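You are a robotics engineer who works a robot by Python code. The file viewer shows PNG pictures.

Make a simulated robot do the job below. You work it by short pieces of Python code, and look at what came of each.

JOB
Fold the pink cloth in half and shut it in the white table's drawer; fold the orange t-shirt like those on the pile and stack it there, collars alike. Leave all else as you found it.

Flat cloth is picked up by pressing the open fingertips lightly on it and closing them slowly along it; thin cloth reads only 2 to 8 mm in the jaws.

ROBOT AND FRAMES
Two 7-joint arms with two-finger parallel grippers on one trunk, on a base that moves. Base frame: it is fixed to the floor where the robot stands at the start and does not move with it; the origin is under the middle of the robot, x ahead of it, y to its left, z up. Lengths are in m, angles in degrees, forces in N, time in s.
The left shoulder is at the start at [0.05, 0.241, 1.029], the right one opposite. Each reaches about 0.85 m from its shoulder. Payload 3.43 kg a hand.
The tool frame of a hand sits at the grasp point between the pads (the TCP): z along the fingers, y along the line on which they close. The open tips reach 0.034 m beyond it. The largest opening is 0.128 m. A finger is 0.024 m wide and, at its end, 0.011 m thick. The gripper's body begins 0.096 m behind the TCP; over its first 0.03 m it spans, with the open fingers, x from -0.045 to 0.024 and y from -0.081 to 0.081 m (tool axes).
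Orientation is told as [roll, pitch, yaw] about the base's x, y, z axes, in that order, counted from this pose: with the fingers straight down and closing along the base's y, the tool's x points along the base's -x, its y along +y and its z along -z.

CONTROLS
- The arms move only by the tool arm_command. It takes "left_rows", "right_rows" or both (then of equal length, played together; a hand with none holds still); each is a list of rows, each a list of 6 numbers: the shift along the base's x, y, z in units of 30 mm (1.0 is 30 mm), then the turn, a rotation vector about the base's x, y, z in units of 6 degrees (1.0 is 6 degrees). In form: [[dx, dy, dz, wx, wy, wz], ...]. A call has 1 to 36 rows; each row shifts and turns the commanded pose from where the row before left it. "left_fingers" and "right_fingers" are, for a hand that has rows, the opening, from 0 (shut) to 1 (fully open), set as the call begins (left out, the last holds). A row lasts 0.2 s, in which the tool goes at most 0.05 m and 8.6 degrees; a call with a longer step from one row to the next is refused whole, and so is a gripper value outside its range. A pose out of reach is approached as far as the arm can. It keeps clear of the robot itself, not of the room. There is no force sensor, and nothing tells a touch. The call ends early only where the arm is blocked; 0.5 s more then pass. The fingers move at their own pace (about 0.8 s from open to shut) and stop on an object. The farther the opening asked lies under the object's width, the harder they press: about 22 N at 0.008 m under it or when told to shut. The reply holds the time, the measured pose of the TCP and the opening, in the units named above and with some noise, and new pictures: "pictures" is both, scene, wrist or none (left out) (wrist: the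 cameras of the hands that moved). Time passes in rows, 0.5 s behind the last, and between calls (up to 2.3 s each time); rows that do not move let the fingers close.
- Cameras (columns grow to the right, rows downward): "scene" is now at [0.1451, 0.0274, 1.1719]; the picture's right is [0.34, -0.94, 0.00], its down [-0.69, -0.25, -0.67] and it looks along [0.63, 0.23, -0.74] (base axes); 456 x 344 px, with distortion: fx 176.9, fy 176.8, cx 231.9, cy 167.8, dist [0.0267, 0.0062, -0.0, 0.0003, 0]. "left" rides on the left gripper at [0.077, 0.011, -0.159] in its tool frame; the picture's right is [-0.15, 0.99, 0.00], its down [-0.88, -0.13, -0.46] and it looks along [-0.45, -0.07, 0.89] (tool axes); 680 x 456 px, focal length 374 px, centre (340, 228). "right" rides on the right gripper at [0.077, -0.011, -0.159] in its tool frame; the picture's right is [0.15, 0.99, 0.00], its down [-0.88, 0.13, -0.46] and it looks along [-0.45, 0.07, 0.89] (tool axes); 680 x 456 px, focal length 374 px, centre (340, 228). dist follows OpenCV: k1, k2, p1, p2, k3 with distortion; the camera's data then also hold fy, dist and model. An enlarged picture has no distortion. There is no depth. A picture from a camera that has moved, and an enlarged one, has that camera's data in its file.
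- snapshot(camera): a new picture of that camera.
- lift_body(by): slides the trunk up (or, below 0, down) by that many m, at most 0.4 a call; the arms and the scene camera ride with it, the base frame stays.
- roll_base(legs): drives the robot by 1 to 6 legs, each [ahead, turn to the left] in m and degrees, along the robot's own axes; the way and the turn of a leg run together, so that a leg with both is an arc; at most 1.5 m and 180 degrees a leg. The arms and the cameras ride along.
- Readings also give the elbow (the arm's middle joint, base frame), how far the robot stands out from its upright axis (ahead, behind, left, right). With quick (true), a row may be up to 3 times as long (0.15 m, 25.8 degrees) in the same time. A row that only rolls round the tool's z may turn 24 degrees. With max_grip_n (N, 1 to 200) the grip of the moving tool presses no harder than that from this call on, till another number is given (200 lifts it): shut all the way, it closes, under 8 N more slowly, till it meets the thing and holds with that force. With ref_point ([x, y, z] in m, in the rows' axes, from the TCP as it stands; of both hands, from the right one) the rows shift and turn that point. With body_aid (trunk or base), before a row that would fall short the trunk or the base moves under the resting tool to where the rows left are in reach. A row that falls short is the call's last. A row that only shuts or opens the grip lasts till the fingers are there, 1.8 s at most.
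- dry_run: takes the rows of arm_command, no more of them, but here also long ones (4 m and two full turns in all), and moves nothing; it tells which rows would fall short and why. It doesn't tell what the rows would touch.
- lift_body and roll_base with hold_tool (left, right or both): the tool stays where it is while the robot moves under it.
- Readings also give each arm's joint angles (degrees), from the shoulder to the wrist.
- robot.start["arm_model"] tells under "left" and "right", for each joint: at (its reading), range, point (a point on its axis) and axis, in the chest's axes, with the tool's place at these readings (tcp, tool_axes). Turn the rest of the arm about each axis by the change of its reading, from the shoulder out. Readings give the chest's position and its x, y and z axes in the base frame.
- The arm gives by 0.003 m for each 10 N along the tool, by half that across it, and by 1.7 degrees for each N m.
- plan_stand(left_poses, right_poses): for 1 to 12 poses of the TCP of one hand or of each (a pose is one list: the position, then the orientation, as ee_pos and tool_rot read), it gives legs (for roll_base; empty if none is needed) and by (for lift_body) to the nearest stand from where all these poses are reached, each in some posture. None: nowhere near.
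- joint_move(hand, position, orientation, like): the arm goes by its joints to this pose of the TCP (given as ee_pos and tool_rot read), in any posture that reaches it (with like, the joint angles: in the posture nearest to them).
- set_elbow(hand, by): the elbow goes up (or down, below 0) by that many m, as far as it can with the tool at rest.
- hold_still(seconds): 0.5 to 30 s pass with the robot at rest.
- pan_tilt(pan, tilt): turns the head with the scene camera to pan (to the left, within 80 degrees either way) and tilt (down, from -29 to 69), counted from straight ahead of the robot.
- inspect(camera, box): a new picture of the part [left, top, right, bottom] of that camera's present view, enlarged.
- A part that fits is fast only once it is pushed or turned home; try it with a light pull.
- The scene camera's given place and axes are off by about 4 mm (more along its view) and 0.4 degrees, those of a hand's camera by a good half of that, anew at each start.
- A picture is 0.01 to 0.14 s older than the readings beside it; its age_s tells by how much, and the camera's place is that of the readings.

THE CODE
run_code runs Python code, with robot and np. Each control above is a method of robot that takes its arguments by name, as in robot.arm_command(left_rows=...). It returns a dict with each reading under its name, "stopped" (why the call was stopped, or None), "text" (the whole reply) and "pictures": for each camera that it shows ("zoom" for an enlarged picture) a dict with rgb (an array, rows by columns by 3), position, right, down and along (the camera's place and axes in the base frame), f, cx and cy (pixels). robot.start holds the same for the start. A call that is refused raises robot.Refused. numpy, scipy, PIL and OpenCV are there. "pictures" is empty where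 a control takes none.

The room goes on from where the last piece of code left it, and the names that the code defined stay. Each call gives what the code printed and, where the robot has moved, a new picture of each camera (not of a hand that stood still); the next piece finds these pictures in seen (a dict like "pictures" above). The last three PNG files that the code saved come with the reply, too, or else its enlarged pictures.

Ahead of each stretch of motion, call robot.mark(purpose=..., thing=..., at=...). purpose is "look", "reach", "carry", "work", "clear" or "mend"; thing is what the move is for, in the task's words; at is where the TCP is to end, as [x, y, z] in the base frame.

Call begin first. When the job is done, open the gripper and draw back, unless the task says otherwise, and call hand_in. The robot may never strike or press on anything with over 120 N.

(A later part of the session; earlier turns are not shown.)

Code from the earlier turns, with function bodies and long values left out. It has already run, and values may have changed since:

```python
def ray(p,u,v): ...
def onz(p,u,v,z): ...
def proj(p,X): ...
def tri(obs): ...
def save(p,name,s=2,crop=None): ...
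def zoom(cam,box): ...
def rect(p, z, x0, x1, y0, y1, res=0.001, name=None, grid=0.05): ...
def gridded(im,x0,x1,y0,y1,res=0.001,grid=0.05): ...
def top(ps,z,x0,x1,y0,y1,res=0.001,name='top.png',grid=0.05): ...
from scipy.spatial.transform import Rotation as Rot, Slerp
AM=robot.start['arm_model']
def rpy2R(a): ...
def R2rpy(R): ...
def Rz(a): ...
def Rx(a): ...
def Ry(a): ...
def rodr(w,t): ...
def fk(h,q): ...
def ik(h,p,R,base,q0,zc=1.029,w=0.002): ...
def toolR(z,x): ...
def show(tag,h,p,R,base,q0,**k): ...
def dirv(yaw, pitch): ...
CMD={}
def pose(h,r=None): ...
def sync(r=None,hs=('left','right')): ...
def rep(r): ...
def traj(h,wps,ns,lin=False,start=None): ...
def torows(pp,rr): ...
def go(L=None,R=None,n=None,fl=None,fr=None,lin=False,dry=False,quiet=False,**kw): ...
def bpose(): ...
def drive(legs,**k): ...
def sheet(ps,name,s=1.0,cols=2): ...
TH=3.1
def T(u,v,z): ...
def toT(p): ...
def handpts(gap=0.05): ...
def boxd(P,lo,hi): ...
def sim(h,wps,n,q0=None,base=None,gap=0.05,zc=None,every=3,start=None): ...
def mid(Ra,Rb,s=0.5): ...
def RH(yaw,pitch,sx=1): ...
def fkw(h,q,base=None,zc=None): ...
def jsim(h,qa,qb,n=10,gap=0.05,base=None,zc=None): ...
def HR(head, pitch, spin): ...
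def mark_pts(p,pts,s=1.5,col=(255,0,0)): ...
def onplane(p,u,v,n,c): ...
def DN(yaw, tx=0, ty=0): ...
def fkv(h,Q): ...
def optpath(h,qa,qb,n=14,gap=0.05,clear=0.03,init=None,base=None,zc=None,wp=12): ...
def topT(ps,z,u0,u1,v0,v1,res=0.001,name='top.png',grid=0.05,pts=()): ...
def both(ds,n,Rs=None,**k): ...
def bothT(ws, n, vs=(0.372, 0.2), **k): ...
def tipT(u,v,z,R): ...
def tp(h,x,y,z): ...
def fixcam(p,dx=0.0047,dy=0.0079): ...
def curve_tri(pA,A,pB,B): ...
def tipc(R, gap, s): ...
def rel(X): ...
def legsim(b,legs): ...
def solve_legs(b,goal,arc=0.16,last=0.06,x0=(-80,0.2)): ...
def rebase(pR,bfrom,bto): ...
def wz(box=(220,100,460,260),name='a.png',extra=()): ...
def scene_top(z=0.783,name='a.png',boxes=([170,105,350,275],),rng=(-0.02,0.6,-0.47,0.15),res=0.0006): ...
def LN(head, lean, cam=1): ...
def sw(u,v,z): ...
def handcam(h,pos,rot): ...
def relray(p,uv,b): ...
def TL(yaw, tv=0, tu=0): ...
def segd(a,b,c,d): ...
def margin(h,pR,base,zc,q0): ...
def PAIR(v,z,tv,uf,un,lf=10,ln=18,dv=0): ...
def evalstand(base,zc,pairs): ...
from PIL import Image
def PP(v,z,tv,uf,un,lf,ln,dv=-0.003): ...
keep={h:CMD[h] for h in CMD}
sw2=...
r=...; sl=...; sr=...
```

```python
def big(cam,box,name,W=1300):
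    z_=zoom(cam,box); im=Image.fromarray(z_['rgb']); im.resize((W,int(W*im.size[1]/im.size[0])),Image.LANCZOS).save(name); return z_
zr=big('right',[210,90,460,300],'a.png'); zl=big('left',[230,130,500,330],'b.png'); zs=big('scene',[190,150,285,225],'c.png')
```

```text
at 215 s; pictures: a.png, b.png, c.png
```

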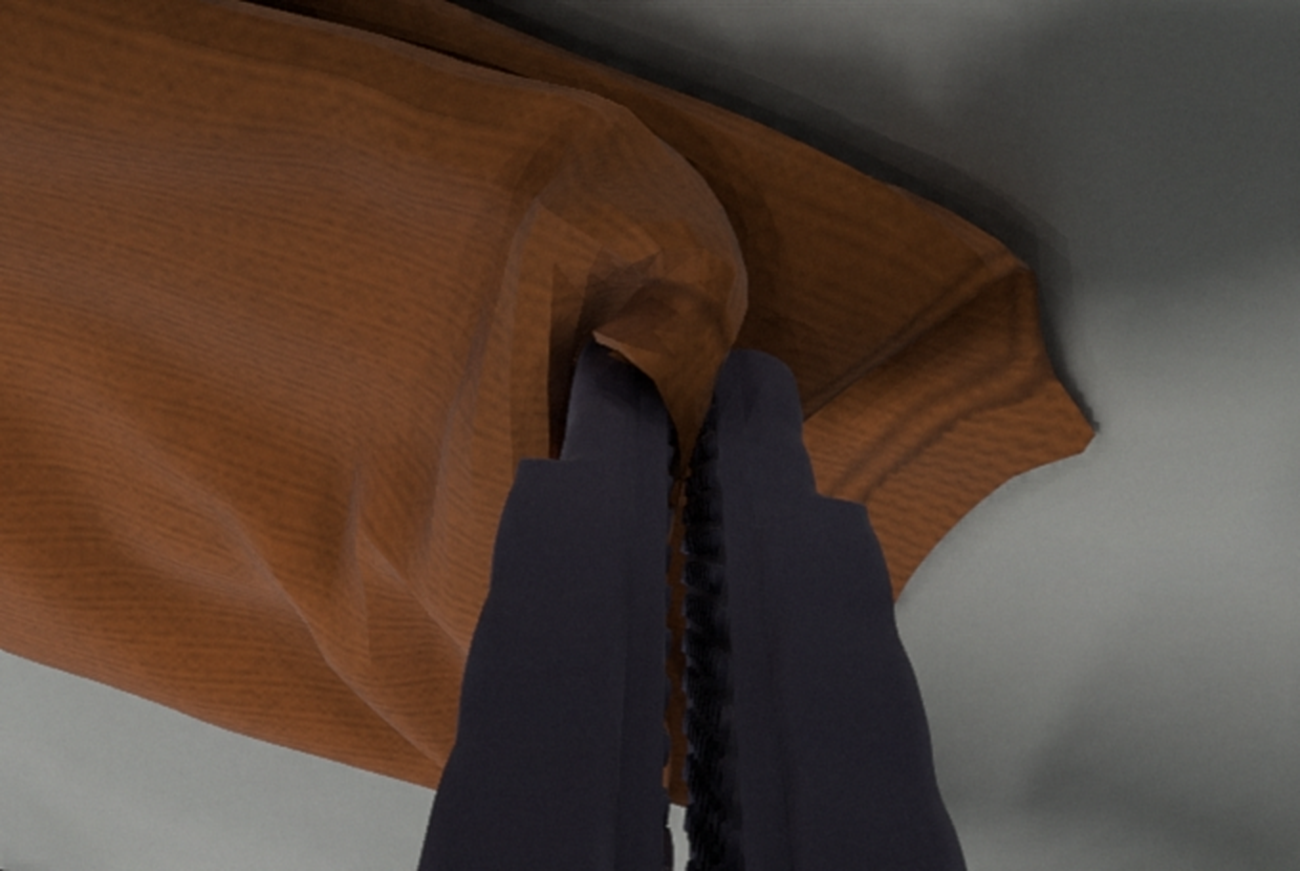

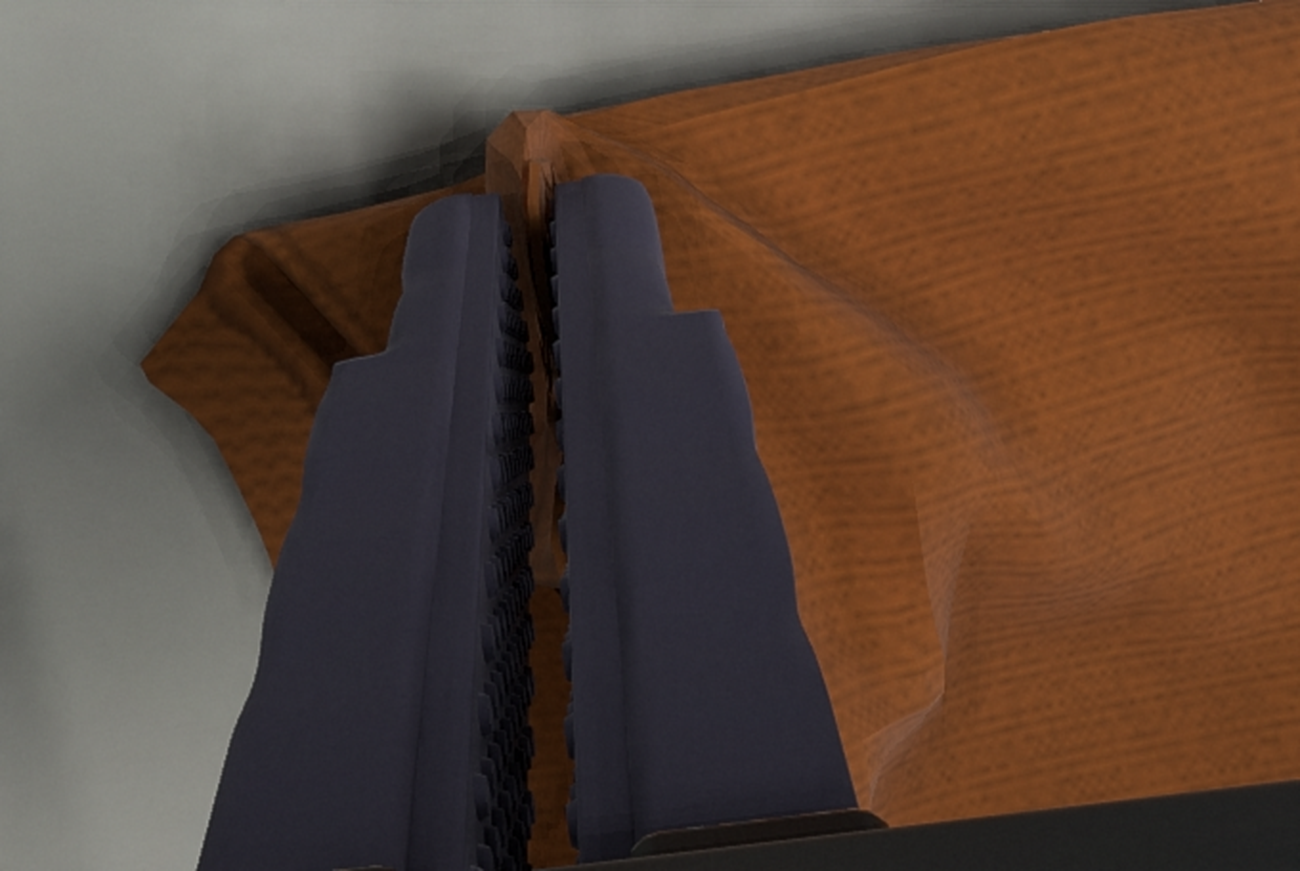

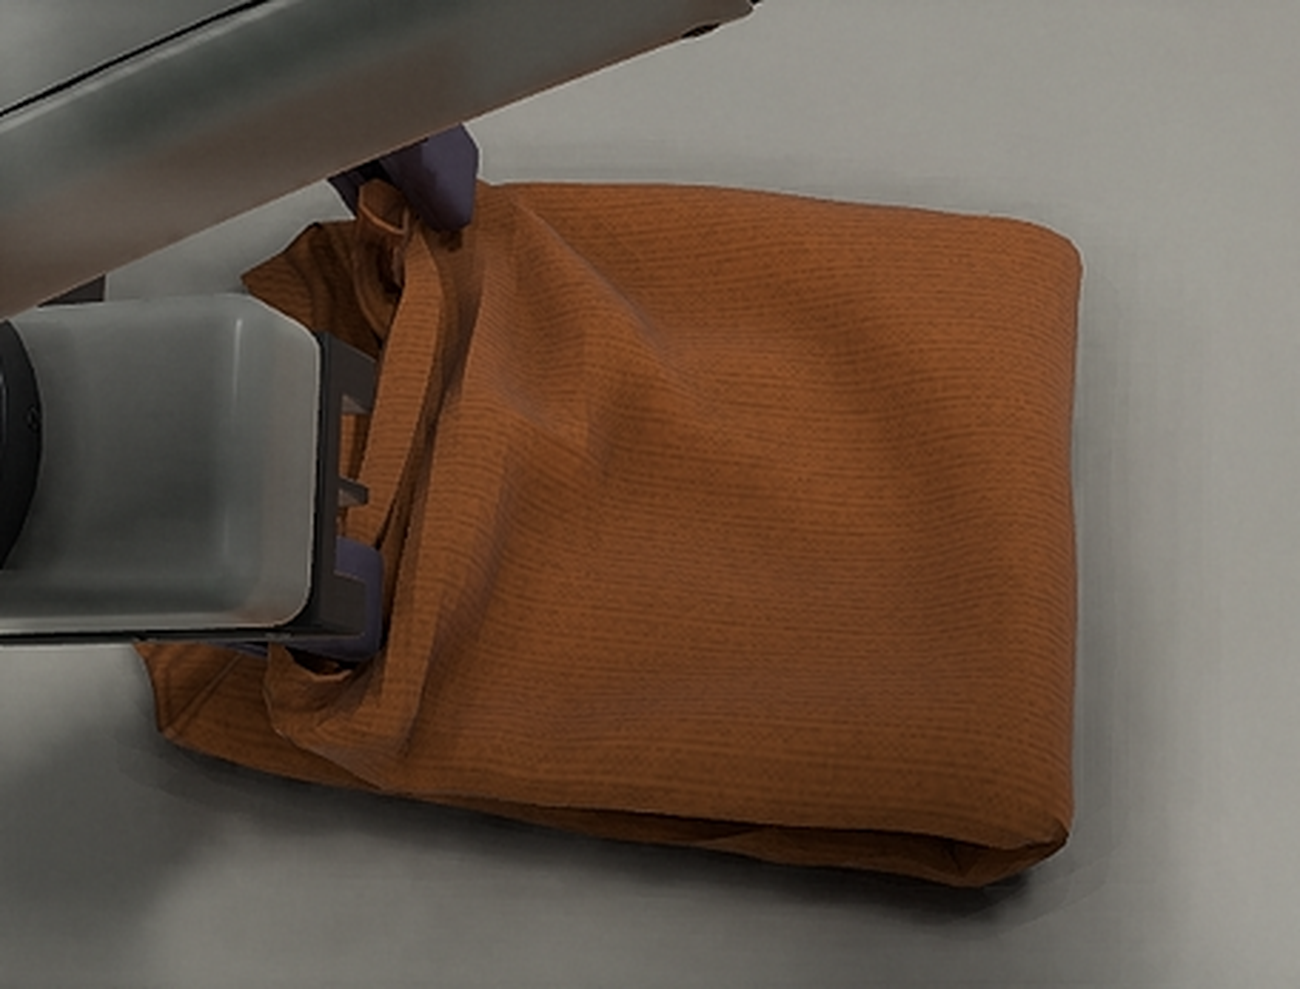

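```python
zsf=fixcam(zs); topT(zsf,0.80,0.14,0.39,-0.22,0.08,0.0003,'a.png',grid=0.02)
print(toT(zsf['position']).round(3),toT(sl['position']).round(3),toT(sr['position']).round(3))
zr2=big('right',[40,20,300,200],'b.png')
```

```text
[-0.053 -0.098  1.268] [0.367 0.043 1.015] [0.062 0.026 0.955]
at 215 s; pictures: a.png, b.png
```

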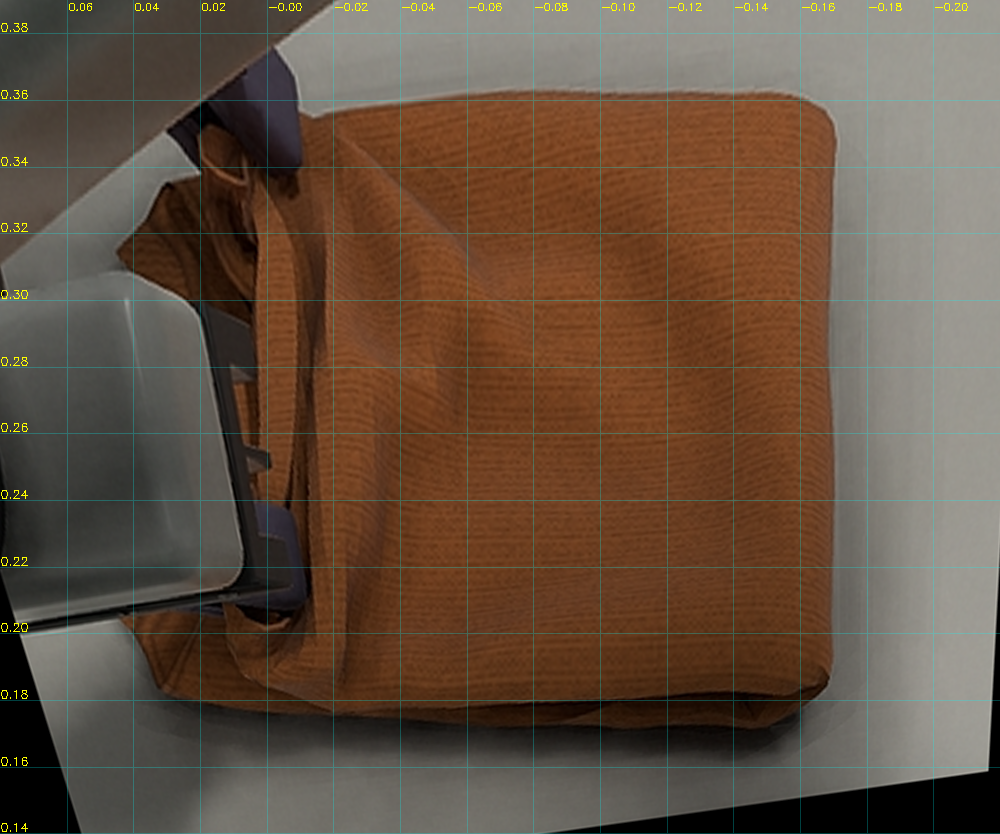

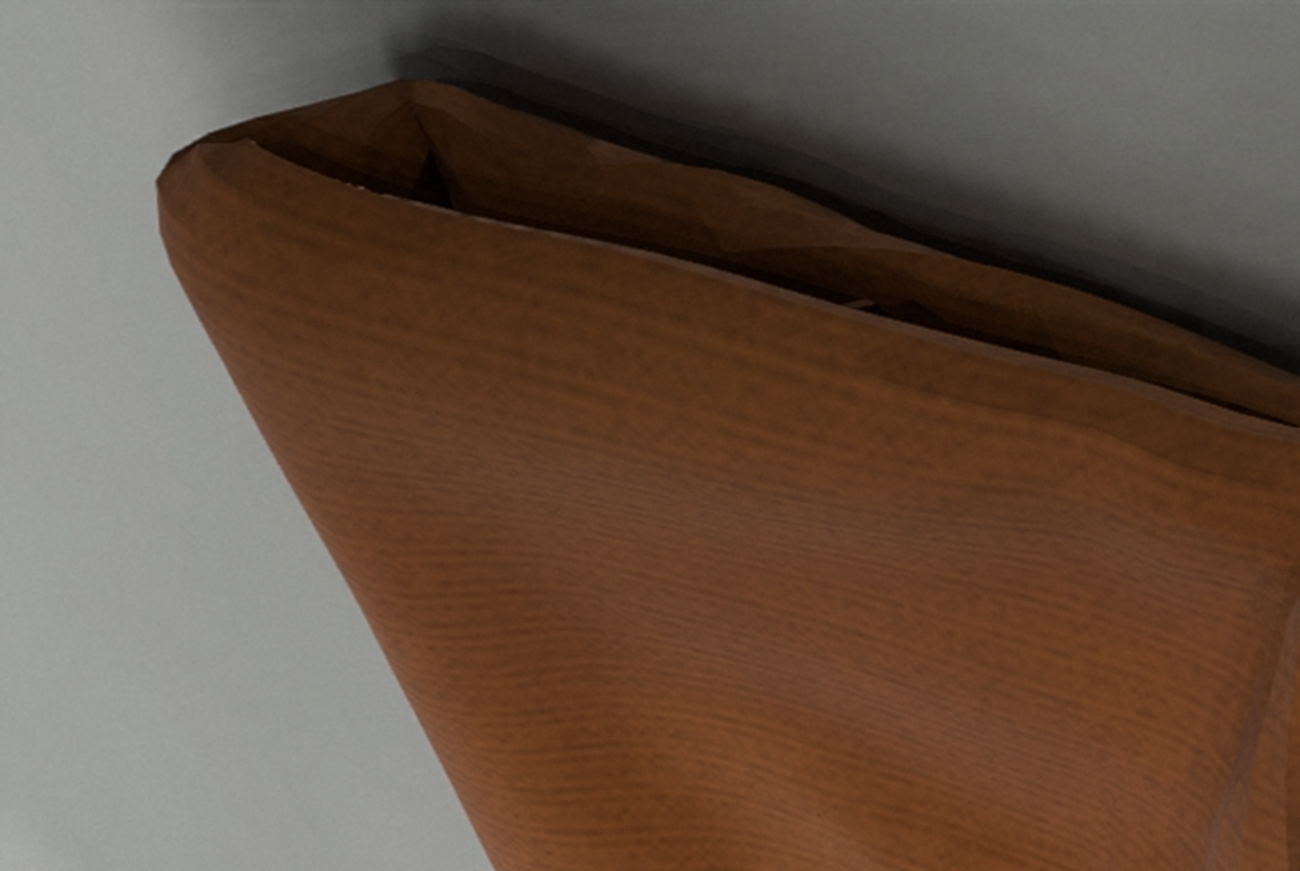

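```python
rel=[PP(0.001,0.817,-16,0.336,0.214,13,25,0),PP(0.024,0.823,-13,0.336,0.214,13,25,0),PP(0.055,0.845,-6,0.334,0.212,13,25,0),PP(0.065,0.90,0,0.33,0.205,13,25,0)]
r=go(L=[w[0] for w in rel],R=[w[1] for w in rel],n=[2,3,4,4],dry=True)
if 'every row is in reach' in r['text']:
    robot.mark(purpose='clear',thing='orange t-shirt',at=[float(x) for x in rel[-1][0][0]])
    r=go(L=[w[0] for w in rel],R=[w[1] for w in rel],n=[2,3,4,4],fl=0.055,fr=0.055,max_grip_n=200)
    print({k:v for k,v in r.items() if k not in('pictures','text')})
    zs=big('scene',[190,150,285,225],'c.png')
```

```text
left rows 13 max step 0.017 m 1.8 deg
right rows 13 max step 0.017 m 1.8 deg
every row is in reach
t 218.2 stopped None base [0.3308, 0.2254, 11.1] chest z 1.1281
  left [0.841, 0.4372, 0.9328] [0.1, 12.9, -177.0] gap 0.0546 q [107.3, 26.7, -107.8, 90.4, 95.0, -72.7, -125.8] dev(mm) [-0.4 -0.1 -0.3]
  right [0.7102, 0.4303, 0.9312] [0.0, -25.0, 3.1] gap 0.0554 q [103.0, -12.5, -97.6, 88.7, 79.3, -88.1, 109.7] dev(mm) [0.4 0.1 0.4]
{'stopped': None, 't': 218.2, 'left_ee_pos': [0.841, 0.4372, 0.9328], 'left_tool_rot': [0.1, 12.9, -177.0], 'left_finger_gap': 0.0546, 'left_joint angles': [107.3, 26.7, -107.8, 90.4, 95.0, -72.7, -125.8], 'left_elbow': [0.578, 0.645, 1.207], 'right_ee_pos': [0.7102, 0.4303, 0.9312], 'right_tool_rot': [0.0, -25.0, 3.1], 'right_finger_gap': 0.0554, 'right_joint angles': [103.0, -12.5, -97.6, 88.7, 79.3, -88.1, 109.7], 'right_elbow': [0.695, 0.14, 1.192], "left joints allow a turn about the tool's z of": [40.0, -300.0], "right joints allow a turn about the tool's z of": [60.0, -280.0], 'trunk travel left (down, up)': [-0.299, 0.102], 'robot x, y, heading': [0.3308, 0.2254, 11.1], 'stands out': [0.6, 0.28, 0.43, 0.3], 'chest position': [0.3303, 0.2262, 1.1281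], 'chest axes': [[0.9812, 0.1929, -0.0002], [-0.1929, 0.9812, -0.0001], [0.0001, 0.0002, 1.0]], 'head pan, tilt': [0.0, 50.1]}
at 218 s; pictures: scene, right, left, c.png
```

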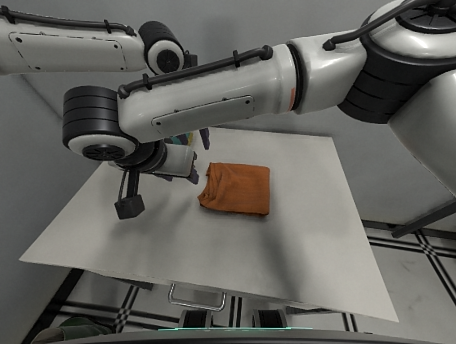

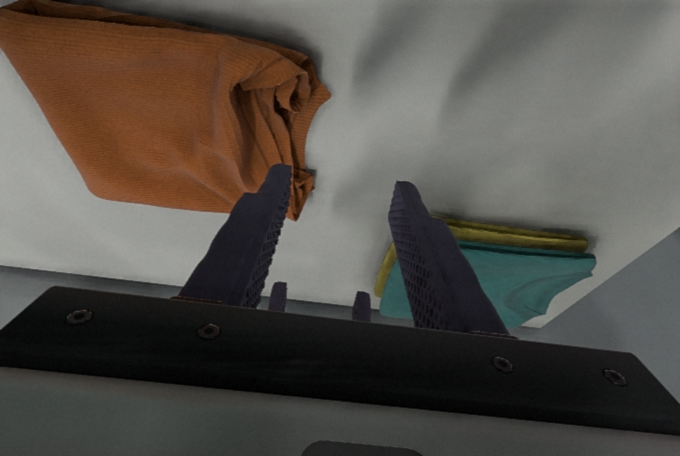

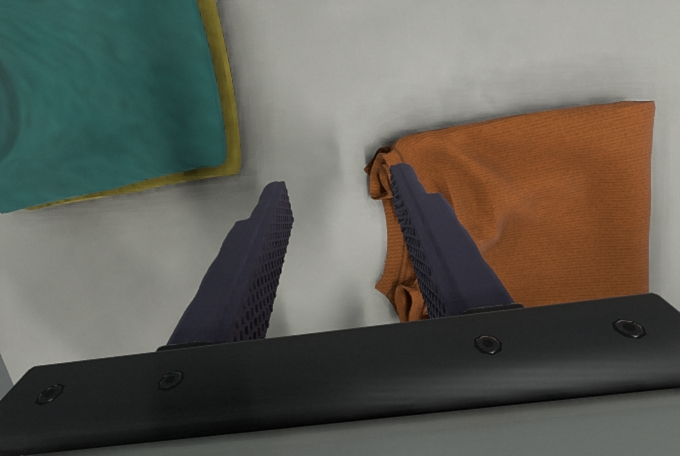

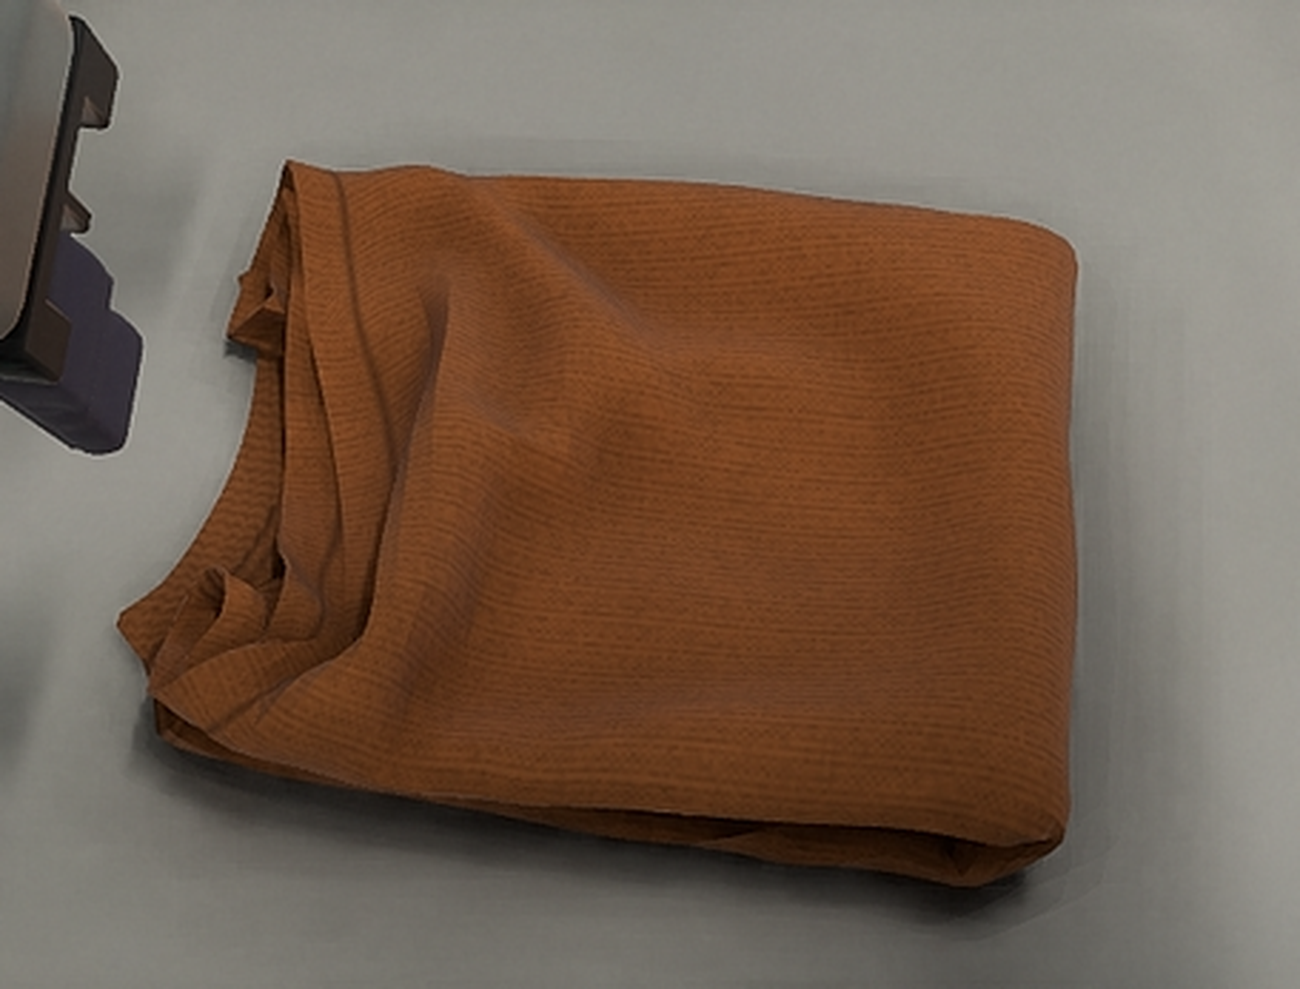

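```python
zr=big('right',[170,20,350,230],'a.png',1000); zl=big('left',[340,110,540,330],'b.png',1000)
topT(fixcam(zs),0.80,0.14,0.39,-0.22,0.08,0.0003,'c.png',grid=0.02)
```

```text
at 218 s; pictures: a.png, b.png, c.png
```

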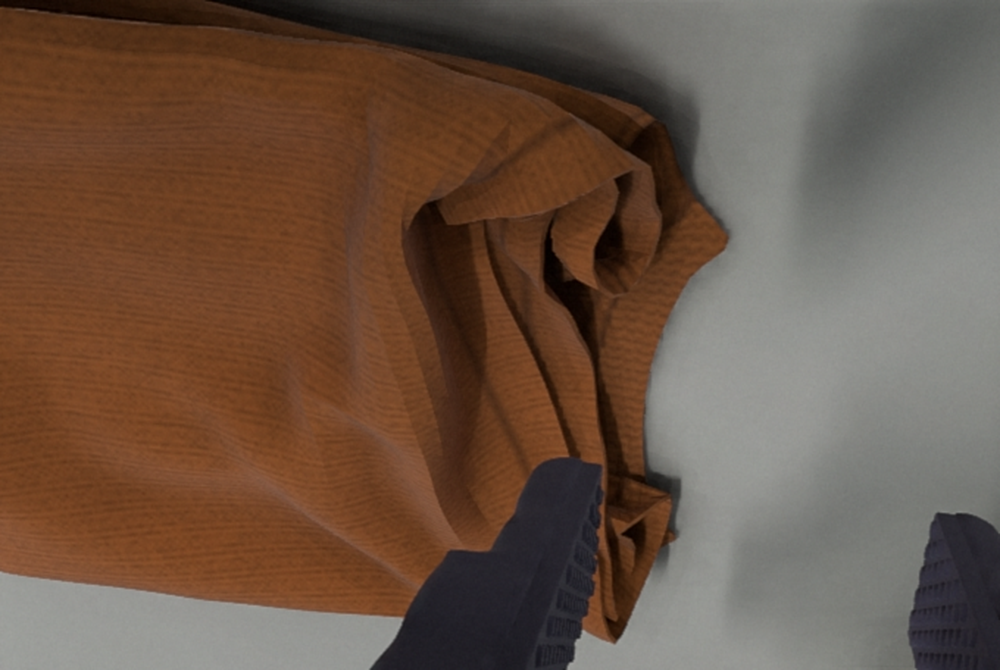

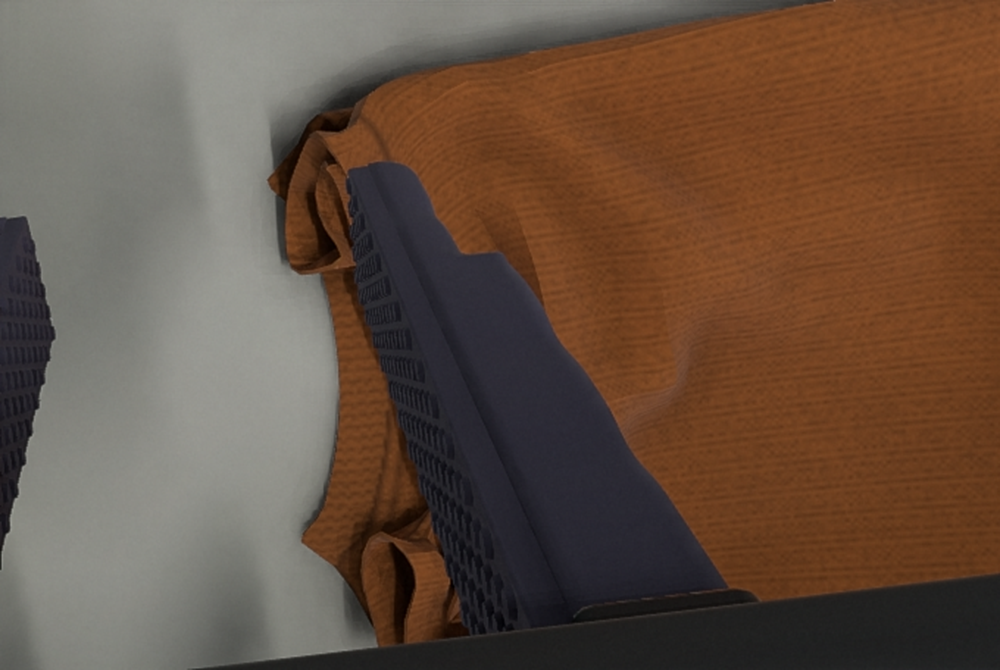

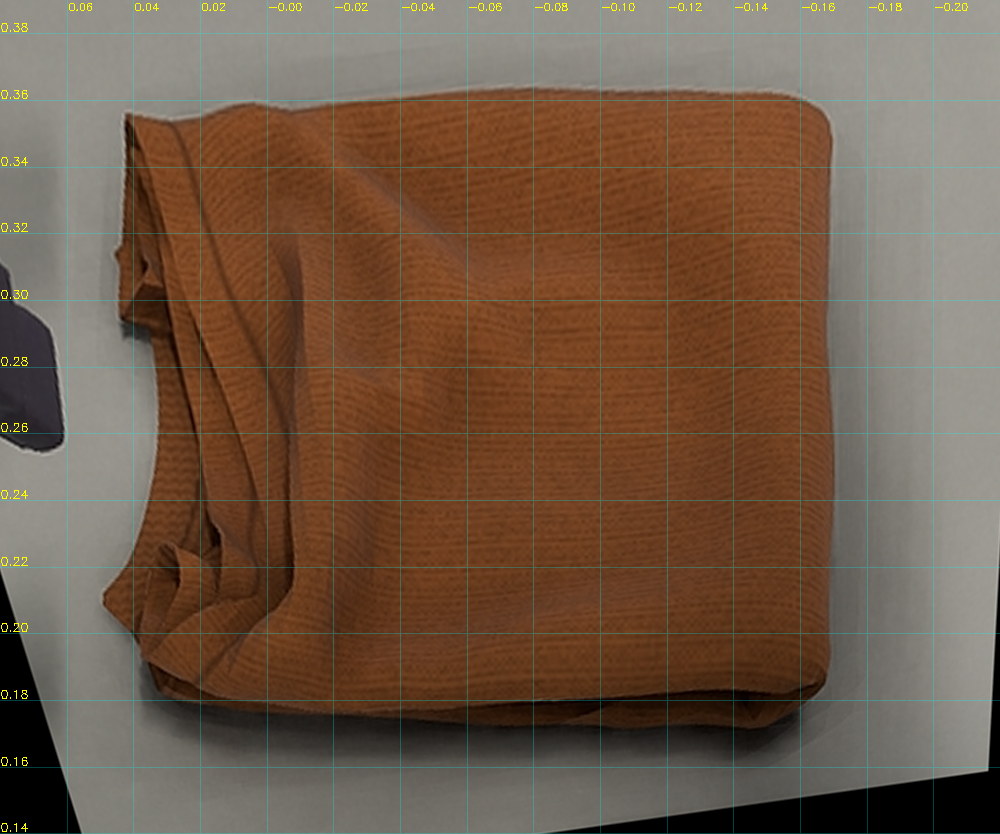

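```python
print({k:v for k,v in robot.start.items() if k not in('pictures','text','arm_model')})
print(robot.start['text'][:3000])
print(AM['left']['range'],AM['right']['range'])
zp=big('scene',[20,230,300,344],'a.png')
```

```text
{'stopped': None, 't': 0.0, 'left_ee_pos': [0.3081, 0.4491, 0.8644], 'left_tool_rot': [0.0, 0.0, 0.1], 'left_finger_gap': 0.128, 'left_joint angles': [32.5, 106.8, -27.7, 120.2, 105.1, -87.9, 21.5], 'left_elbow': [0.022, 0.541, 1.106], 'right_ee_pos': [0.3728, -0.0025, 0.8814], 'right_tool_rot': [-0.2, -0.2, 0.1], 'right_finger_gap': 0.128, 'right_joint angles': [90.9, 12.9, -74.7, 103.1, -85.8, 105.1, -89.2], 'right_elbow': [0.356, -0.292, 1.039], 'trunk travel left (down, up)': [-0.2, 0.201], 'robot x, y, heading': [0.0011, 0.0023, -0.1], 'stands out': [0.42, 0.28, 0.61, 0.35], 'chest position': [0.0, -0.0, 1.0288], 'chest axes': [[1.0, 0.0, 0.0], [0.0, 1.0, 0.0], [0.0, 0.0, 1.0]], 'head pan, tilt': [20.1, 47.6]}
t: 0.0
left_ee_pos: [0.3081, 0.4491, 0.8644]
left_tool_rot: [0.0, 0.0, 0.1]
left_finger_gap: 0.128
left_joint angles: [32.5, 106.8, -27.7, 120.2, 105.1, -87.9, 21.5]
left_elbow: [0.022, 0.541, 1.106]
right_ee_pos: [0.3728, -0.0025, 0.8814]
right_tool_rot: [-0.2, -0.2, 0.1]
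right_finger_gap: 0.128
right_joint angles: [90.9, 12.9, -74.7, 103.1, -85.8, 105.1, -89.2]
right_elbow: [0.356, -0.292, 1.039]
trunk travel left (down, up): [-0.2, 0.201]
robot x, y, heading: [0.0011, 0.0023, -0.1]
stands out: [0.42, 0.28, 0.61, 0.35]
chest position: [0.0, -0.0, 1.0288]
chest axes: [[1.0, 0.0, 0.0], [0.0, 1.0, 0.0], [0.0, 0.0, 1.0]]
head pan, tilt: [20.1, 47.6]
[[-66.0, 170.0], [-23.0, 147.0], [-147.0, 147.0], [2.0, 144.0], [-164.0, 164.0], [-115.0, 115.0], [-172.0, 172.0]] [[-66.0, 170.0], [-23.0, 147.0], [-147.0, 147.0], [2.0, 144.0], [-164.0, 164.0], [-115.0, 115.0], [-172.0, 172.0]]
at 218 s; pictures: a.png
```

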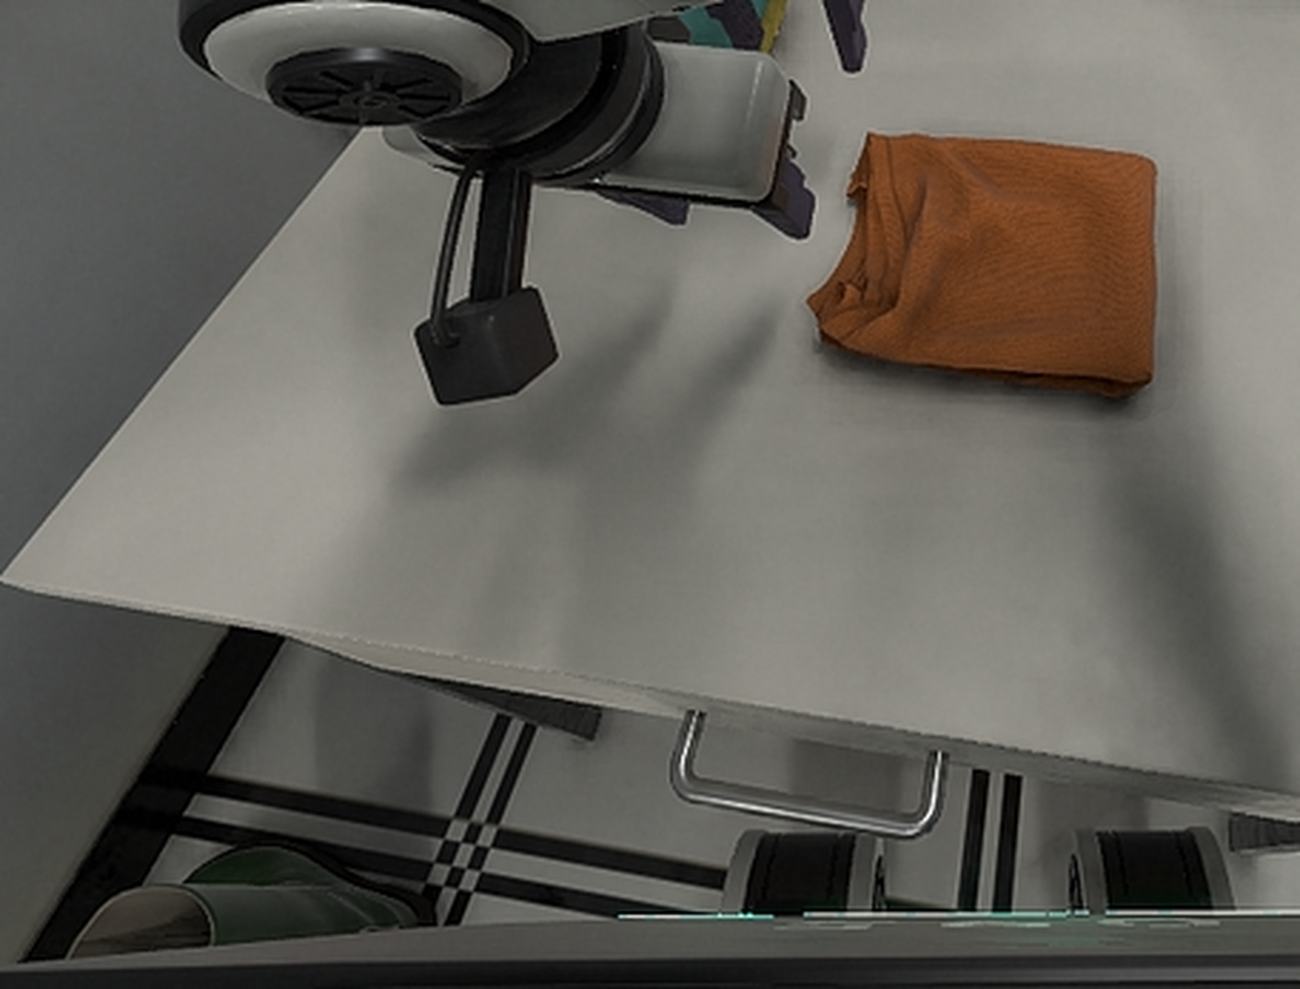

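```python
st=robot.start['pictures']
sheet([st['left'],st['right']],'a.png')
import os; print([f for f in os.listdir('.') if f.endswith('.png')])
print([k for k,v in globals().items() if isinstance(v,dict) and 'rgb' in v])
```

```text
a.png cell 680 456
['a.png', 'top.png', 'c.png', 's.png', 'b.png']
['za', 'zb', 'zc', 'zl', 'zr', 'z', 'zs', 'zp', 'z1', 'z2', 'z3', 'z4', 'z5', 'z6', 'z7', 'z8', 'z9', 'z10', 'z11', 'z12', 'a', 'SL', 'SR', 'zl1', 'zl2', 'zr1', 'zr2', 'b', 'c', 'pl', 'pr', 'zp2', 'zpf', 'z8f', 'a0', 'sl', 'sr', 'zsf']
at 218 s; pictures: a.png
```

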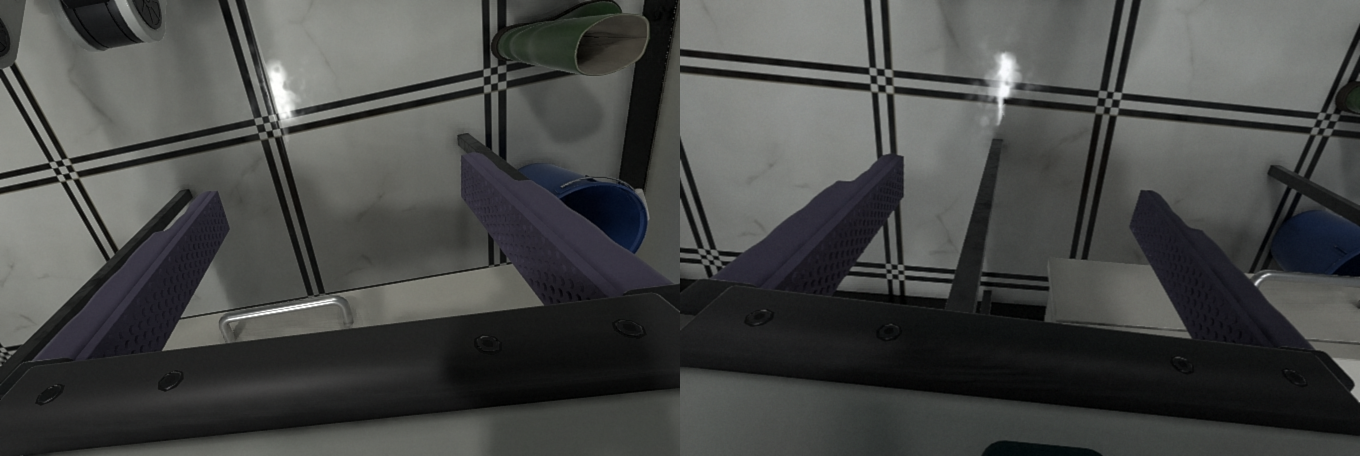

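```python
for h in ('left','right'):
    for zz in (0.05,0.25):
        print(h,zz,[onz(st[h],u,0,zz)[:2].round(2).tolist() for u in (0,85,170,255,340,425,510,595,679)])
print('leg foot',toT(onz(st['left'],463,138,0)).round(3),'boot',toT(onz(st['left'],493,42,0.0)).round(3),toT(onz(st['left'],560,15,0.03)).round(3), 'bucket',toT(onz(st['left'],530,168,0.0)).round(3))
def TB(u,v,hd): p=T(u,v,0); return [p[0],p[1],TH+hd]
def PICK(v,z,tv,un,uf,ln,lf): return (tipT(un,v,z,TL(0,tv,ln)),tipT(uf,v,z,TL(180,tv,lf)))
import itertools
def worst(base,zc,pairs,qL,qR):
    out=[]
    for L,R in pairs:
        qL,eL,dL,pL=margin('left',L,base,zc,qL);qR,eR,dR,pR=margin('right',R,base,zc,qR)
        out.append((round(dL,3),round(eL,3),round(qL[1]),round(dR,3),round(eR,3),round(qR[1])))
    return out
for (u,v,hd) in [(-0.19,0.17,0),(-0.19,0.17,10),(-0.19,0.12,10),(-0.19,0.12,20),(-0.19,0.08,20),(-0.22,0.12,25),(-0.16,0.17,5)]:
    print((u,v,hd)); 
    print('  pick',worst(TB(u,v,hd),1.128,[PICK(0.025,0.79,0,0.202,0.334,10,5)],[100,30,-100,110,90,-90,0],[100,10,-90,80,90,-90,120]))
    print('  lay ',worst(TB(u,v,hd),1.128,[PP(0.16,1.0,0,0.486,0.354,20,22,0),PP(0.315,0.85,-10,0.486,0.354,20,22,0),PP(0.36,0.89,0,0.486,0.354,20,22,0)],[100,10,-90,80,90,-90,-120],[100,30,-100,80,100,-90,40]))
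```

```text
left 0.05 [[0.05, -0.28], [0.08, -0.09], [0.11, 0.1], [0.13, 0.28], [0.16, 0.47], [0.19, 0.66], [0.21, 0.85], [0.24, 1.03], [0.27, 1.22]]
left 0.25 [[0.09, -0.13], [0.11, 0.02], [0.13, 0.17], [0.15, 0.32], [0.17, 0.47], [0.2, 0.62], [0.22, 0.77], [0.24, 0.92], [0.26, 1.06]]
right 0.05 [[0.34, -0.79], [0.31, -0.6], [0.28, -0.41], [0.25, -0.22], [0.23, -0.03], [0.2, 0.16], [0.17, 0.35], [0.14, 0.54], [0.11, 0.73]]
right 0.25 [[0.33, -0.63], [0.31, -0.48], [0.29, -0.33], [0.26, -0.18], [0.24, -0.02], [0.22, 0.13], [0.19, 0.28], [0.17, 0.43], [0.15, 0.58]]
leg foot [0.023 0.402 0.   ] boot [-0.199  0.486  0.   ] [-0.228  0.628  0.03 ] bucket [0.147 0.584 0.   ]
(-0.19, 0.17, 0)
  pick [(np.float64(0.491), np.float64(0.0), -13, np.float64(0.521), np.float64(0.035), 23)]
  lay  [(np.float64(0.603), np.float64(0.0), -12, np.float64(0.472), np.float64(0.0), 13), (np.float64(0.537), np.float64(0.0), 26, np.float64(0.565), np.float64(0.008), -21), (np.float64(0.536), np.float64(0.0), 26, np.float64(0.565), np.float64(0.009), -21)]
(-0.19, 0.17, 10)
  pick [(np.float64(0.511), np.float64(0.006), -21, np.float64(0.502), np.float64(0.044), 40)]
  lay  [(np.float64(0.605), np.float64(0.016), -21, np.float64(0.432), np.float64(0.0), 27), (np.float64(0.58), np.float64(0.0), 6, np.float64(0.547), np.float64(0.0), -11), (np.float64(0.579), np.float64(0.0), 6, np.float64(0.547), np.float64(0.0), -11)]
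(-0.19, 0.12, 10)
  pick [(np.float64(0.485), np.float64(0.0), -14, np.float64(0.5), np.float64(0.043), 34)]
  lay  [(np.float64(0.61), np.float64(0.007), -21, np.float64(0.459), np.float64(0.0), 18), (np.float64(0.577), np.float64(0.0), 12, np.float64(0.58), np.float64(0.002), -21), (np.float64(0.577), np.float64(0.0), 12, np.float64(0.58), np.float64(0.003), -21)]
(-0.19, 0.12, 20)
  pick [(np.float64(0.499), np.float64(0.008), -21, np.float64(0.485), np.float64(0.054), 52)]
  lay  [(np.float64(0.599), np.float64(0.029), -21, np.float64(0.419), np.float64(0.0), 32), (np.float64(0.609), np.float64(0.005), -12, np.float64(0.548), np.float64(0.0), -7), (np.float64(0.609), np.float64(0.005), -12, np.float64(0.548), np.float64(0.0), -6)]
(-0.19, 0.08, 20)
  pick [(np.float64(0.489), np.float64(0.0), -18, np.float64(0.482), np.float64(0.052), 47)]
  lay  [(np.float64(0.604), np.float64(0.021), -21, np.float64(0.444), np.float64(0.0), 24), (np.float64(0.606), np.float64(0.007), -6, np.float64(0.581), np.float64(0.0), -17), (np.float64(0.606), np.float64(0.006), -6, np.float64(0.582), np.float64(0.0), -17)]
(-0.22, 0.12, 25)
  pick [(np.float64(0.505), np.float64(0.024), -21, np.float64(0.501), np.float64(0.057), 56)]
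  lay  [(np.float64(0.593), np.float64(0.056), -21, np.float64(0.421), np.float64(0.0), 38), (np.float64(0.61), np.float64(0.029), -19, np.float64(0.545), np.float64(0.0), 1), (np.float64(0.61), np.float64(0.028), -19, np.float64(0.546), np.float64(0.0), 1)]
(-0.16, 0.17, 5)
  pick [(np.float64(0.489), np.float64(0.0), -18, np.float64(0.489), np.float64(0.042), 36)]
  lay  [(np.float64(0.597), np.float64(0.0), -14, np.float64(0.428), np.float64(0.0), 21), (np.float64(0.529), np.float64(0.0), 22, np.float64(0.546), np.float64(0.0), -18), (np.float64(0.528), np.float64(0.0), 22, np.float64(0.547), np.float64(0.0), -17)]
at 218 s; pictures: none, as the robot has not moved
```

```python
def ORB(c,ang,z,half,lA,lB,tilt=0):
    # pair frame turned by ang about the vertical; ang=0: left near, right far; lA,lB: lean of left/right toward the pair's +u; tilt: toward the pair's +v
    A=Rz(ang); d=A@np.array([1.,0,0]); out=[]
    for s,yaw,l in ((-1,0,lA),(1,180,lB)):
        R=Rz(TH)@A@Rx(tilt)@Ry(-l)@rpy2R([0,0,yaw]); out.append(tipT(c[0]+s*half*d[0],c[1]+s*half*d[1],z,R))
    return tuple(out)
def ev(base,zc,pairs,qL=(100,10,-90,80,90,-90,60),qR=(100,30,-100,80,100,-90,-120)):
    for L,R in pairs:
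        qL,eL,dL,pL=margin('left',L,base,zc,qL);qR,eR,dR,pR=margin('right',R,base,zc,qR)
        dd=min(segd(pL[3],pL[5],pR[3],pR[5]),segd(pL[5],L[0],pR[3],pR[5]),segd(pL[3],pL[5],pR[5],R[0]))
        print('   L',np.round(qL).astype(int),'%.3f %.3f'%(dL,eL),' R',np.round(qR).astype(int),'%.3f %.3f'%(dR,eR),'sep %.3f'%dd)
H=0.066
seq=[ORB((0.268,0.025),0,0.79,H,-5,-9),ORB((0.268,0.0),0,0.93,H,-5,-9),ORB((0.27,0.02),-20,1.02,H,-5,-10),ORB((0.28,0.06),-55,1.03,H,-5,-10),ORB((0.30,0.09),-90,1.03,H,-6,-12),ORB((0.35,0.12),-135,1.03,H,-14,-19,5),ORB((0.42,0.16),-180,1.02,H,-22,-25,10),ORB((0.42,0.24),-180,0.95,H,-21,-24,14),ORB((0.42,0.315),-180,0.85,H,-20,-23,10),ORB((0.42,0.36),-180,0.89,H,-20,-23,0)]
for s_ in [(-0.18,0.17,3),(-0.18,0.185,3),(-0.18,0.17,6)]:
    print(s_); ev(TB(*s_),1.128,seq)
```

```text
(-0.18, 0.17, 3)
   L [ 83 -18 -96  64  91 -85  79] 0.540 0.000  R [  89   29 -102   75   99  -84 -132] 0.507 0.000 sep 0.110
   L [102 -21 -90  60 106 -92  78] 0.549 0.004  R [ 102   33  -97   77  107  -98 -133] 0.503 0.000 sep 0.112
   L [ 110  -18  -83   57  110 -104   56] 0.555 0.000  R [ 111   32  -95   71  114 -106 -115] 0.521 0.000 sep 0.134
   L [ 109   -8  -82   64  106 -108   18] 0.538 0.000  R [114  38 -97  80 118 -99 -77] 0.493 0.000 sep 0.154
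   L [ 108   -6  -83   58  100 -109  -28] 0.554 0.000  R [ 119   43 -100   93  118  -89  -37] 0.451 0.000 sep 0.157
   L [109  -8 -89  47  90 -98 -83] 0.575 0.000  R [ 125   41 -103  109  106  -76   24] 0.389 0.000 sep 0.148
   L [ 103   -4  -86   42   88  -80 -135] 0.584 0.000  R [ 126    7 -110   88  100  -82   75] 0.468 0.000 sep 0.090
   L [  95   15  -86   60   87  -72 -134] 0.548 0.000  R [ 117  -11 -113   71   99  -82   77] 0.520 0.000 sep 0.091
   L [  87   22  -91   63   83  -66 -139] 0.540 0.000  R [  94  -21 -104   53   77  -84   77] 0.563 0.000 sep 0.084
   L [  93   23  -93   64   81  -74 -140] 0.539 0.000  R [ 97 -21 -98  53  79 -80  79] 0.564 0.000 sep 0.081
(-0.18, 0.185, 3)
   L [ 79 -21 -90  59  84 -89  77] 0.550 0.000  R [  89   31 -102   76   99  -84 -133] 0.505 0.000 sep 0.108
   L [102 -21 -90  60 106 -89  79] 0.548 0.010  R [ 102   35  -97   77  106  -98 -134] 0.501 0.000 sep 0.122
   L [ 115  -21  -90   53  118 -100   53] 0.565 0.000  R [ 111   34  -95   71  113 -106 -117] 0.519 0.000 sep 0.133
   L [ 113  -11  -88   61  113 -103   15] 0.547 0.000  R [ 115   40  -97   80  117 -100  -79] 0.492 0.000 sep 0.154
   L [ 112   -9  -90   54  106 -105  -29] 0.562 0.000  R [ 119   45 -100   93  118  -90  -39] 0.450 0.000 sep 0.157
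   L [111 -12 -94  43  96 -96 -84] 0.582 0.000  R [ 125   43 -103  109  106  -77   22] 0.385 0.000 sep 0.148
   L [ 105   -7  -91   38   94  -78 -135] 0.590 0.000  R [ 126   10 -110   90   99  -82   75] 0.459 0.000 sep 0.088
   L [  98   13  -92   59   92  -69 -133] 0.551 0.000  R [ 117   -8 -113   75   97  -82   78] 0.509 0.000 sep 0.093
   L [  91   20  -97   63   88  -63 -137] 0.542 0.000  R [ 104  -21 -118   59   93  -75   80] 0.552 0.000 sep 0.087
   L [  97   20 -100   63   86  -71 -138] 0.541 0.000  R [ 106  -20 -112   58   95  -71   81] 0.552 0.000 sep 0.084
(-0.18, 0.17, 6)
   L [ 78 -21 -90  61  83 -89  76] 0.546 0.002  R [  90   34 -103   79   99  -83 -130] 0.495 0.000 sep 0.117
   L [102 -21 -90  62 107 -89  77] 0.543 0.012  R [ 103   38  -98   81  107  -98 -131] 0.490 0.000 sep 0.131
   L [115 -21 -90  54 118 -99  51] 0.561 0.002  R [ 111   37  -96   75  114 -106 -113] 0.508 0.000 sep 0.141
   L [ 114  -12  -89   60  113 -103   13] 0.548 0.000  R [115  43 -98  84 117 -99 -76] 0.481 0.000 sep 0.154
   L [ 112  -10  -90   52  107 -105  -32] 0.565 0.000  R [ 120   48 -100   96  118  -90  -35] 0.439 0.000 sep 0.157
   L [111 -14 -95  40  97 -95 -87] 0.586 0.000  R [ 126   45 -103  111  105  -78   25] 0.377 0.000 sep 0.148
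   L [ 105  -11  -91   33   95  -77 -140] 0.597 0.000  R [ 126   12 -110   91   99  -84   77] 0.456 0.000 sep 0.080
   L [  98    9  -92   55   94  -69 -137] 0.561 0.000  R [ 117   -7 -113   75   97  -83   80] 0.509 0.000 sep 0.086
   L [  90   17  -97   58   90  -63 -142] 0.553 0.000  R [ 103  -20 -117   58   93  -76   81] 0.552 0.000 sep 0.079
   L [  96   17 -100   58   87  -70 -143] 0.552 0.000  R [ 106  -18 -112   58   94  -72   83] 0.553 0.000 sep 0.077
at 218 s; pictures: none, as the robot has not moved
```

```python
bnow=bpose()
def BR(x,y,z,yaw,base,lean=0):
    A=Rz(base[2]); return (np.r_[base[0],base[1],0]+A@np.array([x,y,z]),A@Ry(-lean)@rpy2R([0,0,yaw]))
def emu(stand,seq,ns=None,pre=True):
    bt=TB(*stand)
    S=[(rebase(L,bt,bnow),rebase(R,bt,bnow)) for L,R in seq]
    if pre: S=[(BR(0.47,0.17,0.95,-135,bnow,10),BR(0.38,-0.02,0.95,40,bnow,15)),(BR(0.40,0.13,0.96,-90,bnow,5),BR(0.40,-0.13,0.96,90,bnow,5))]+S
    ns=ns or [2]*len(S)
    return go(L=[s_[0] for s_ in S],R=[s_[1] for s_ in S],n=ns,dry=True,lin=True)
H=0.066
seq=[ORB((0.268,0.06),-45,0.9,0.09,0,-8),ORB((0.268,0.025),0,0.79,H,-2,-9,-8),ORB((0.268,0.02),0,0.93,H,-2,-9,-8),ORB((0.27,0.04),-20,1.02,H,-3,-10,-4),ORB((0.28,0.07),-55,1.03,H,-4,-11),ORB((0.30,0.10),-90,1.03,H,-6,-13),ORB((0.35,0.13),-135,1.04,H,-13,-21,5),ORB((0.42,0.16),-180,1.03,H,-20,-28,10),ORB((0.42,0.24),-180,0.95,H,-18,-27,12),ORB((0.42,0.315),-180,0.85,H,-16,-26,8),ORB((0.42,0.36),-180,0.89,H,-16,-26,0)]
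for s_ in [(-0.18,0.175,3),(-0.18,0.185,3)]:
    print(s_); ev(TB(*s_),1.128,seq); r_=emu(s_,seq)
```

```text
(-0.18, 0.175, 3)
   L [ 96   1 -88  91  96 -92  42] 0.457 0.000  R [ 101   40 -100   85  107  -88  -89] 0.478 0.000 sep 0.216
   L [ 82 -11 -95  75  86 -77  83] 0.507 0.000  R [  91   23 -106   73   98  -87 -128] 0.515 0.000 sep 0.124
   L [ 95 -12 -83  74  96 -89  84] 0.510 0.000  R [ 104   25 -101   74  105 -101 -129] 0.512 0.000 sep 0.120
   L [ 104  -11  -76   67  103 -104   60] 0.530 0.000  R [ 111   27  -97   67  114 -107 -114] 0.530 0.000 sep 0.143
   L [ 105   -7  -76   67  100 -110   19] 0.531 0.000  R [115  37 -98  79 119 -98 -78] 0.495 0.000 sep 0.163
   L [ 105   -5  -79   59   95 -112  -27] 0.551 0.000  R [ 119   43 -101   93  120  -88  -37] 0.450 0.000 sep 0.162
   L [ 108   -8  -84   46   87 -101  -84] 0.577 0.000  R [ 127   41 -104  109  107  -74   24] 0.386 0.000 sep 0.161
   L [ 103   -8  -81   32   86  -83 -140] 0.597 0.000  R [ 129    8 -112   91   99  -80   77] 0.456 0.000 sep 0.094
   L [  94   10  -82   53   85  -78 -138] 0.564 0.000  R [ 119   -8 -115   78   97  -78   82] 0.500 0.000 sep 0.102
   L [  86   17  -86   55   82  -72 -143] 0.559 0.000  R [ 105  -21 -119   62   92  -72   84] 0.544 0.000 sep 0.095
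   L [  91   18  -88   56   81  -79 -145] 0.558 0.000  R [ 106  -21 -111   59   91  -71   84] 0.551 0.000 sep 0.090
left rows 26 max step 0.102 m 26.5 deg
right rows 26 max step 0.076 m 25.5 deg
right hand would fall short: row 26 (row 26: the arm would meet the robot's body; short by 0.019 m and 3.0 degrees; no clear posture reaches the last pose from here; it does with the base 0.1 m ahead and 0.0 to the left; it does with the tool turned by [11.0, -9.0, 5.0] degrees about the base axes; with body_aid the robot looks for a place from which the rows are in reach)
(-0.18, 0.185, 3)
   L [ 96  -1 -88  89  96 -92  42] 0.464 0.000  R [ 101   41 -100   85  107  -88  -90] 0.478 0.000 sep 0.216
   L [ 82 -13 -95  73  87 -77  83] 0.514 0.000  R [  91   25 -106   74   98  -87 -129] 0.512 0.000 sep 0.123
   L [ 96 -14 -83  72  96 -89  83] 0.517 0.000  R [ 104   26 -101   74  105 -101 -130] 0.510 0.000 sep 0.119
   L [ 104  -13  -76   65  103 -104   59] 0.536 0.000  R [ 111   28  -98   68  114 -108 -115] 0.529 0.000 sep 0.142
   L [ 105   -9  -76   65  100 -110   19] 0.537 0.000  R [115  38 -98  79 119 -99 -79] 0.495 0.000 sep 0.163
   L [ 106   -7  -79   56   95 -111  -28] 0.556 0.000  R [ 120   44 -101   93  120  -88  -38] 0.450 0.000 sep 0.162
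   L [ 108  -10  -84   43   87 -101  -85] 0.582 0.000  R [ 127   43 -104  110  106  -75   23] 0.384 0.000 sep 0.161
   L [ 104  -11  -81   29   87  -83 -141] 0.601 0.000  R [ 129   10 -111   93   98  -80   77] 0.450 0.000 sep 0.092
   L [  94    8  -83   52   86  -78 -138] 0.567 0.000  R [ 119   -6 -114   80   96  -78   82] 0.493 0.000 sep 0.103
   L [  86   16  -87   55   83  -72 -143] 0.560 0.000  R [ 106  -19 -119   65   91  -71   85] 0.537 0.000 sep 0.097
   L [  92   17  -89   55   81  -79 -144] 0.559 0.000  R [ 108  -20 -114   62   93  -69   85] 0.544 0.000 sep 0.092
left rows 26 max step 0.107 m 26.5 deg
right rows 26 max step 0.076 m 25.5 deg
every row is in reach
at 218 s; pictures: scene
```

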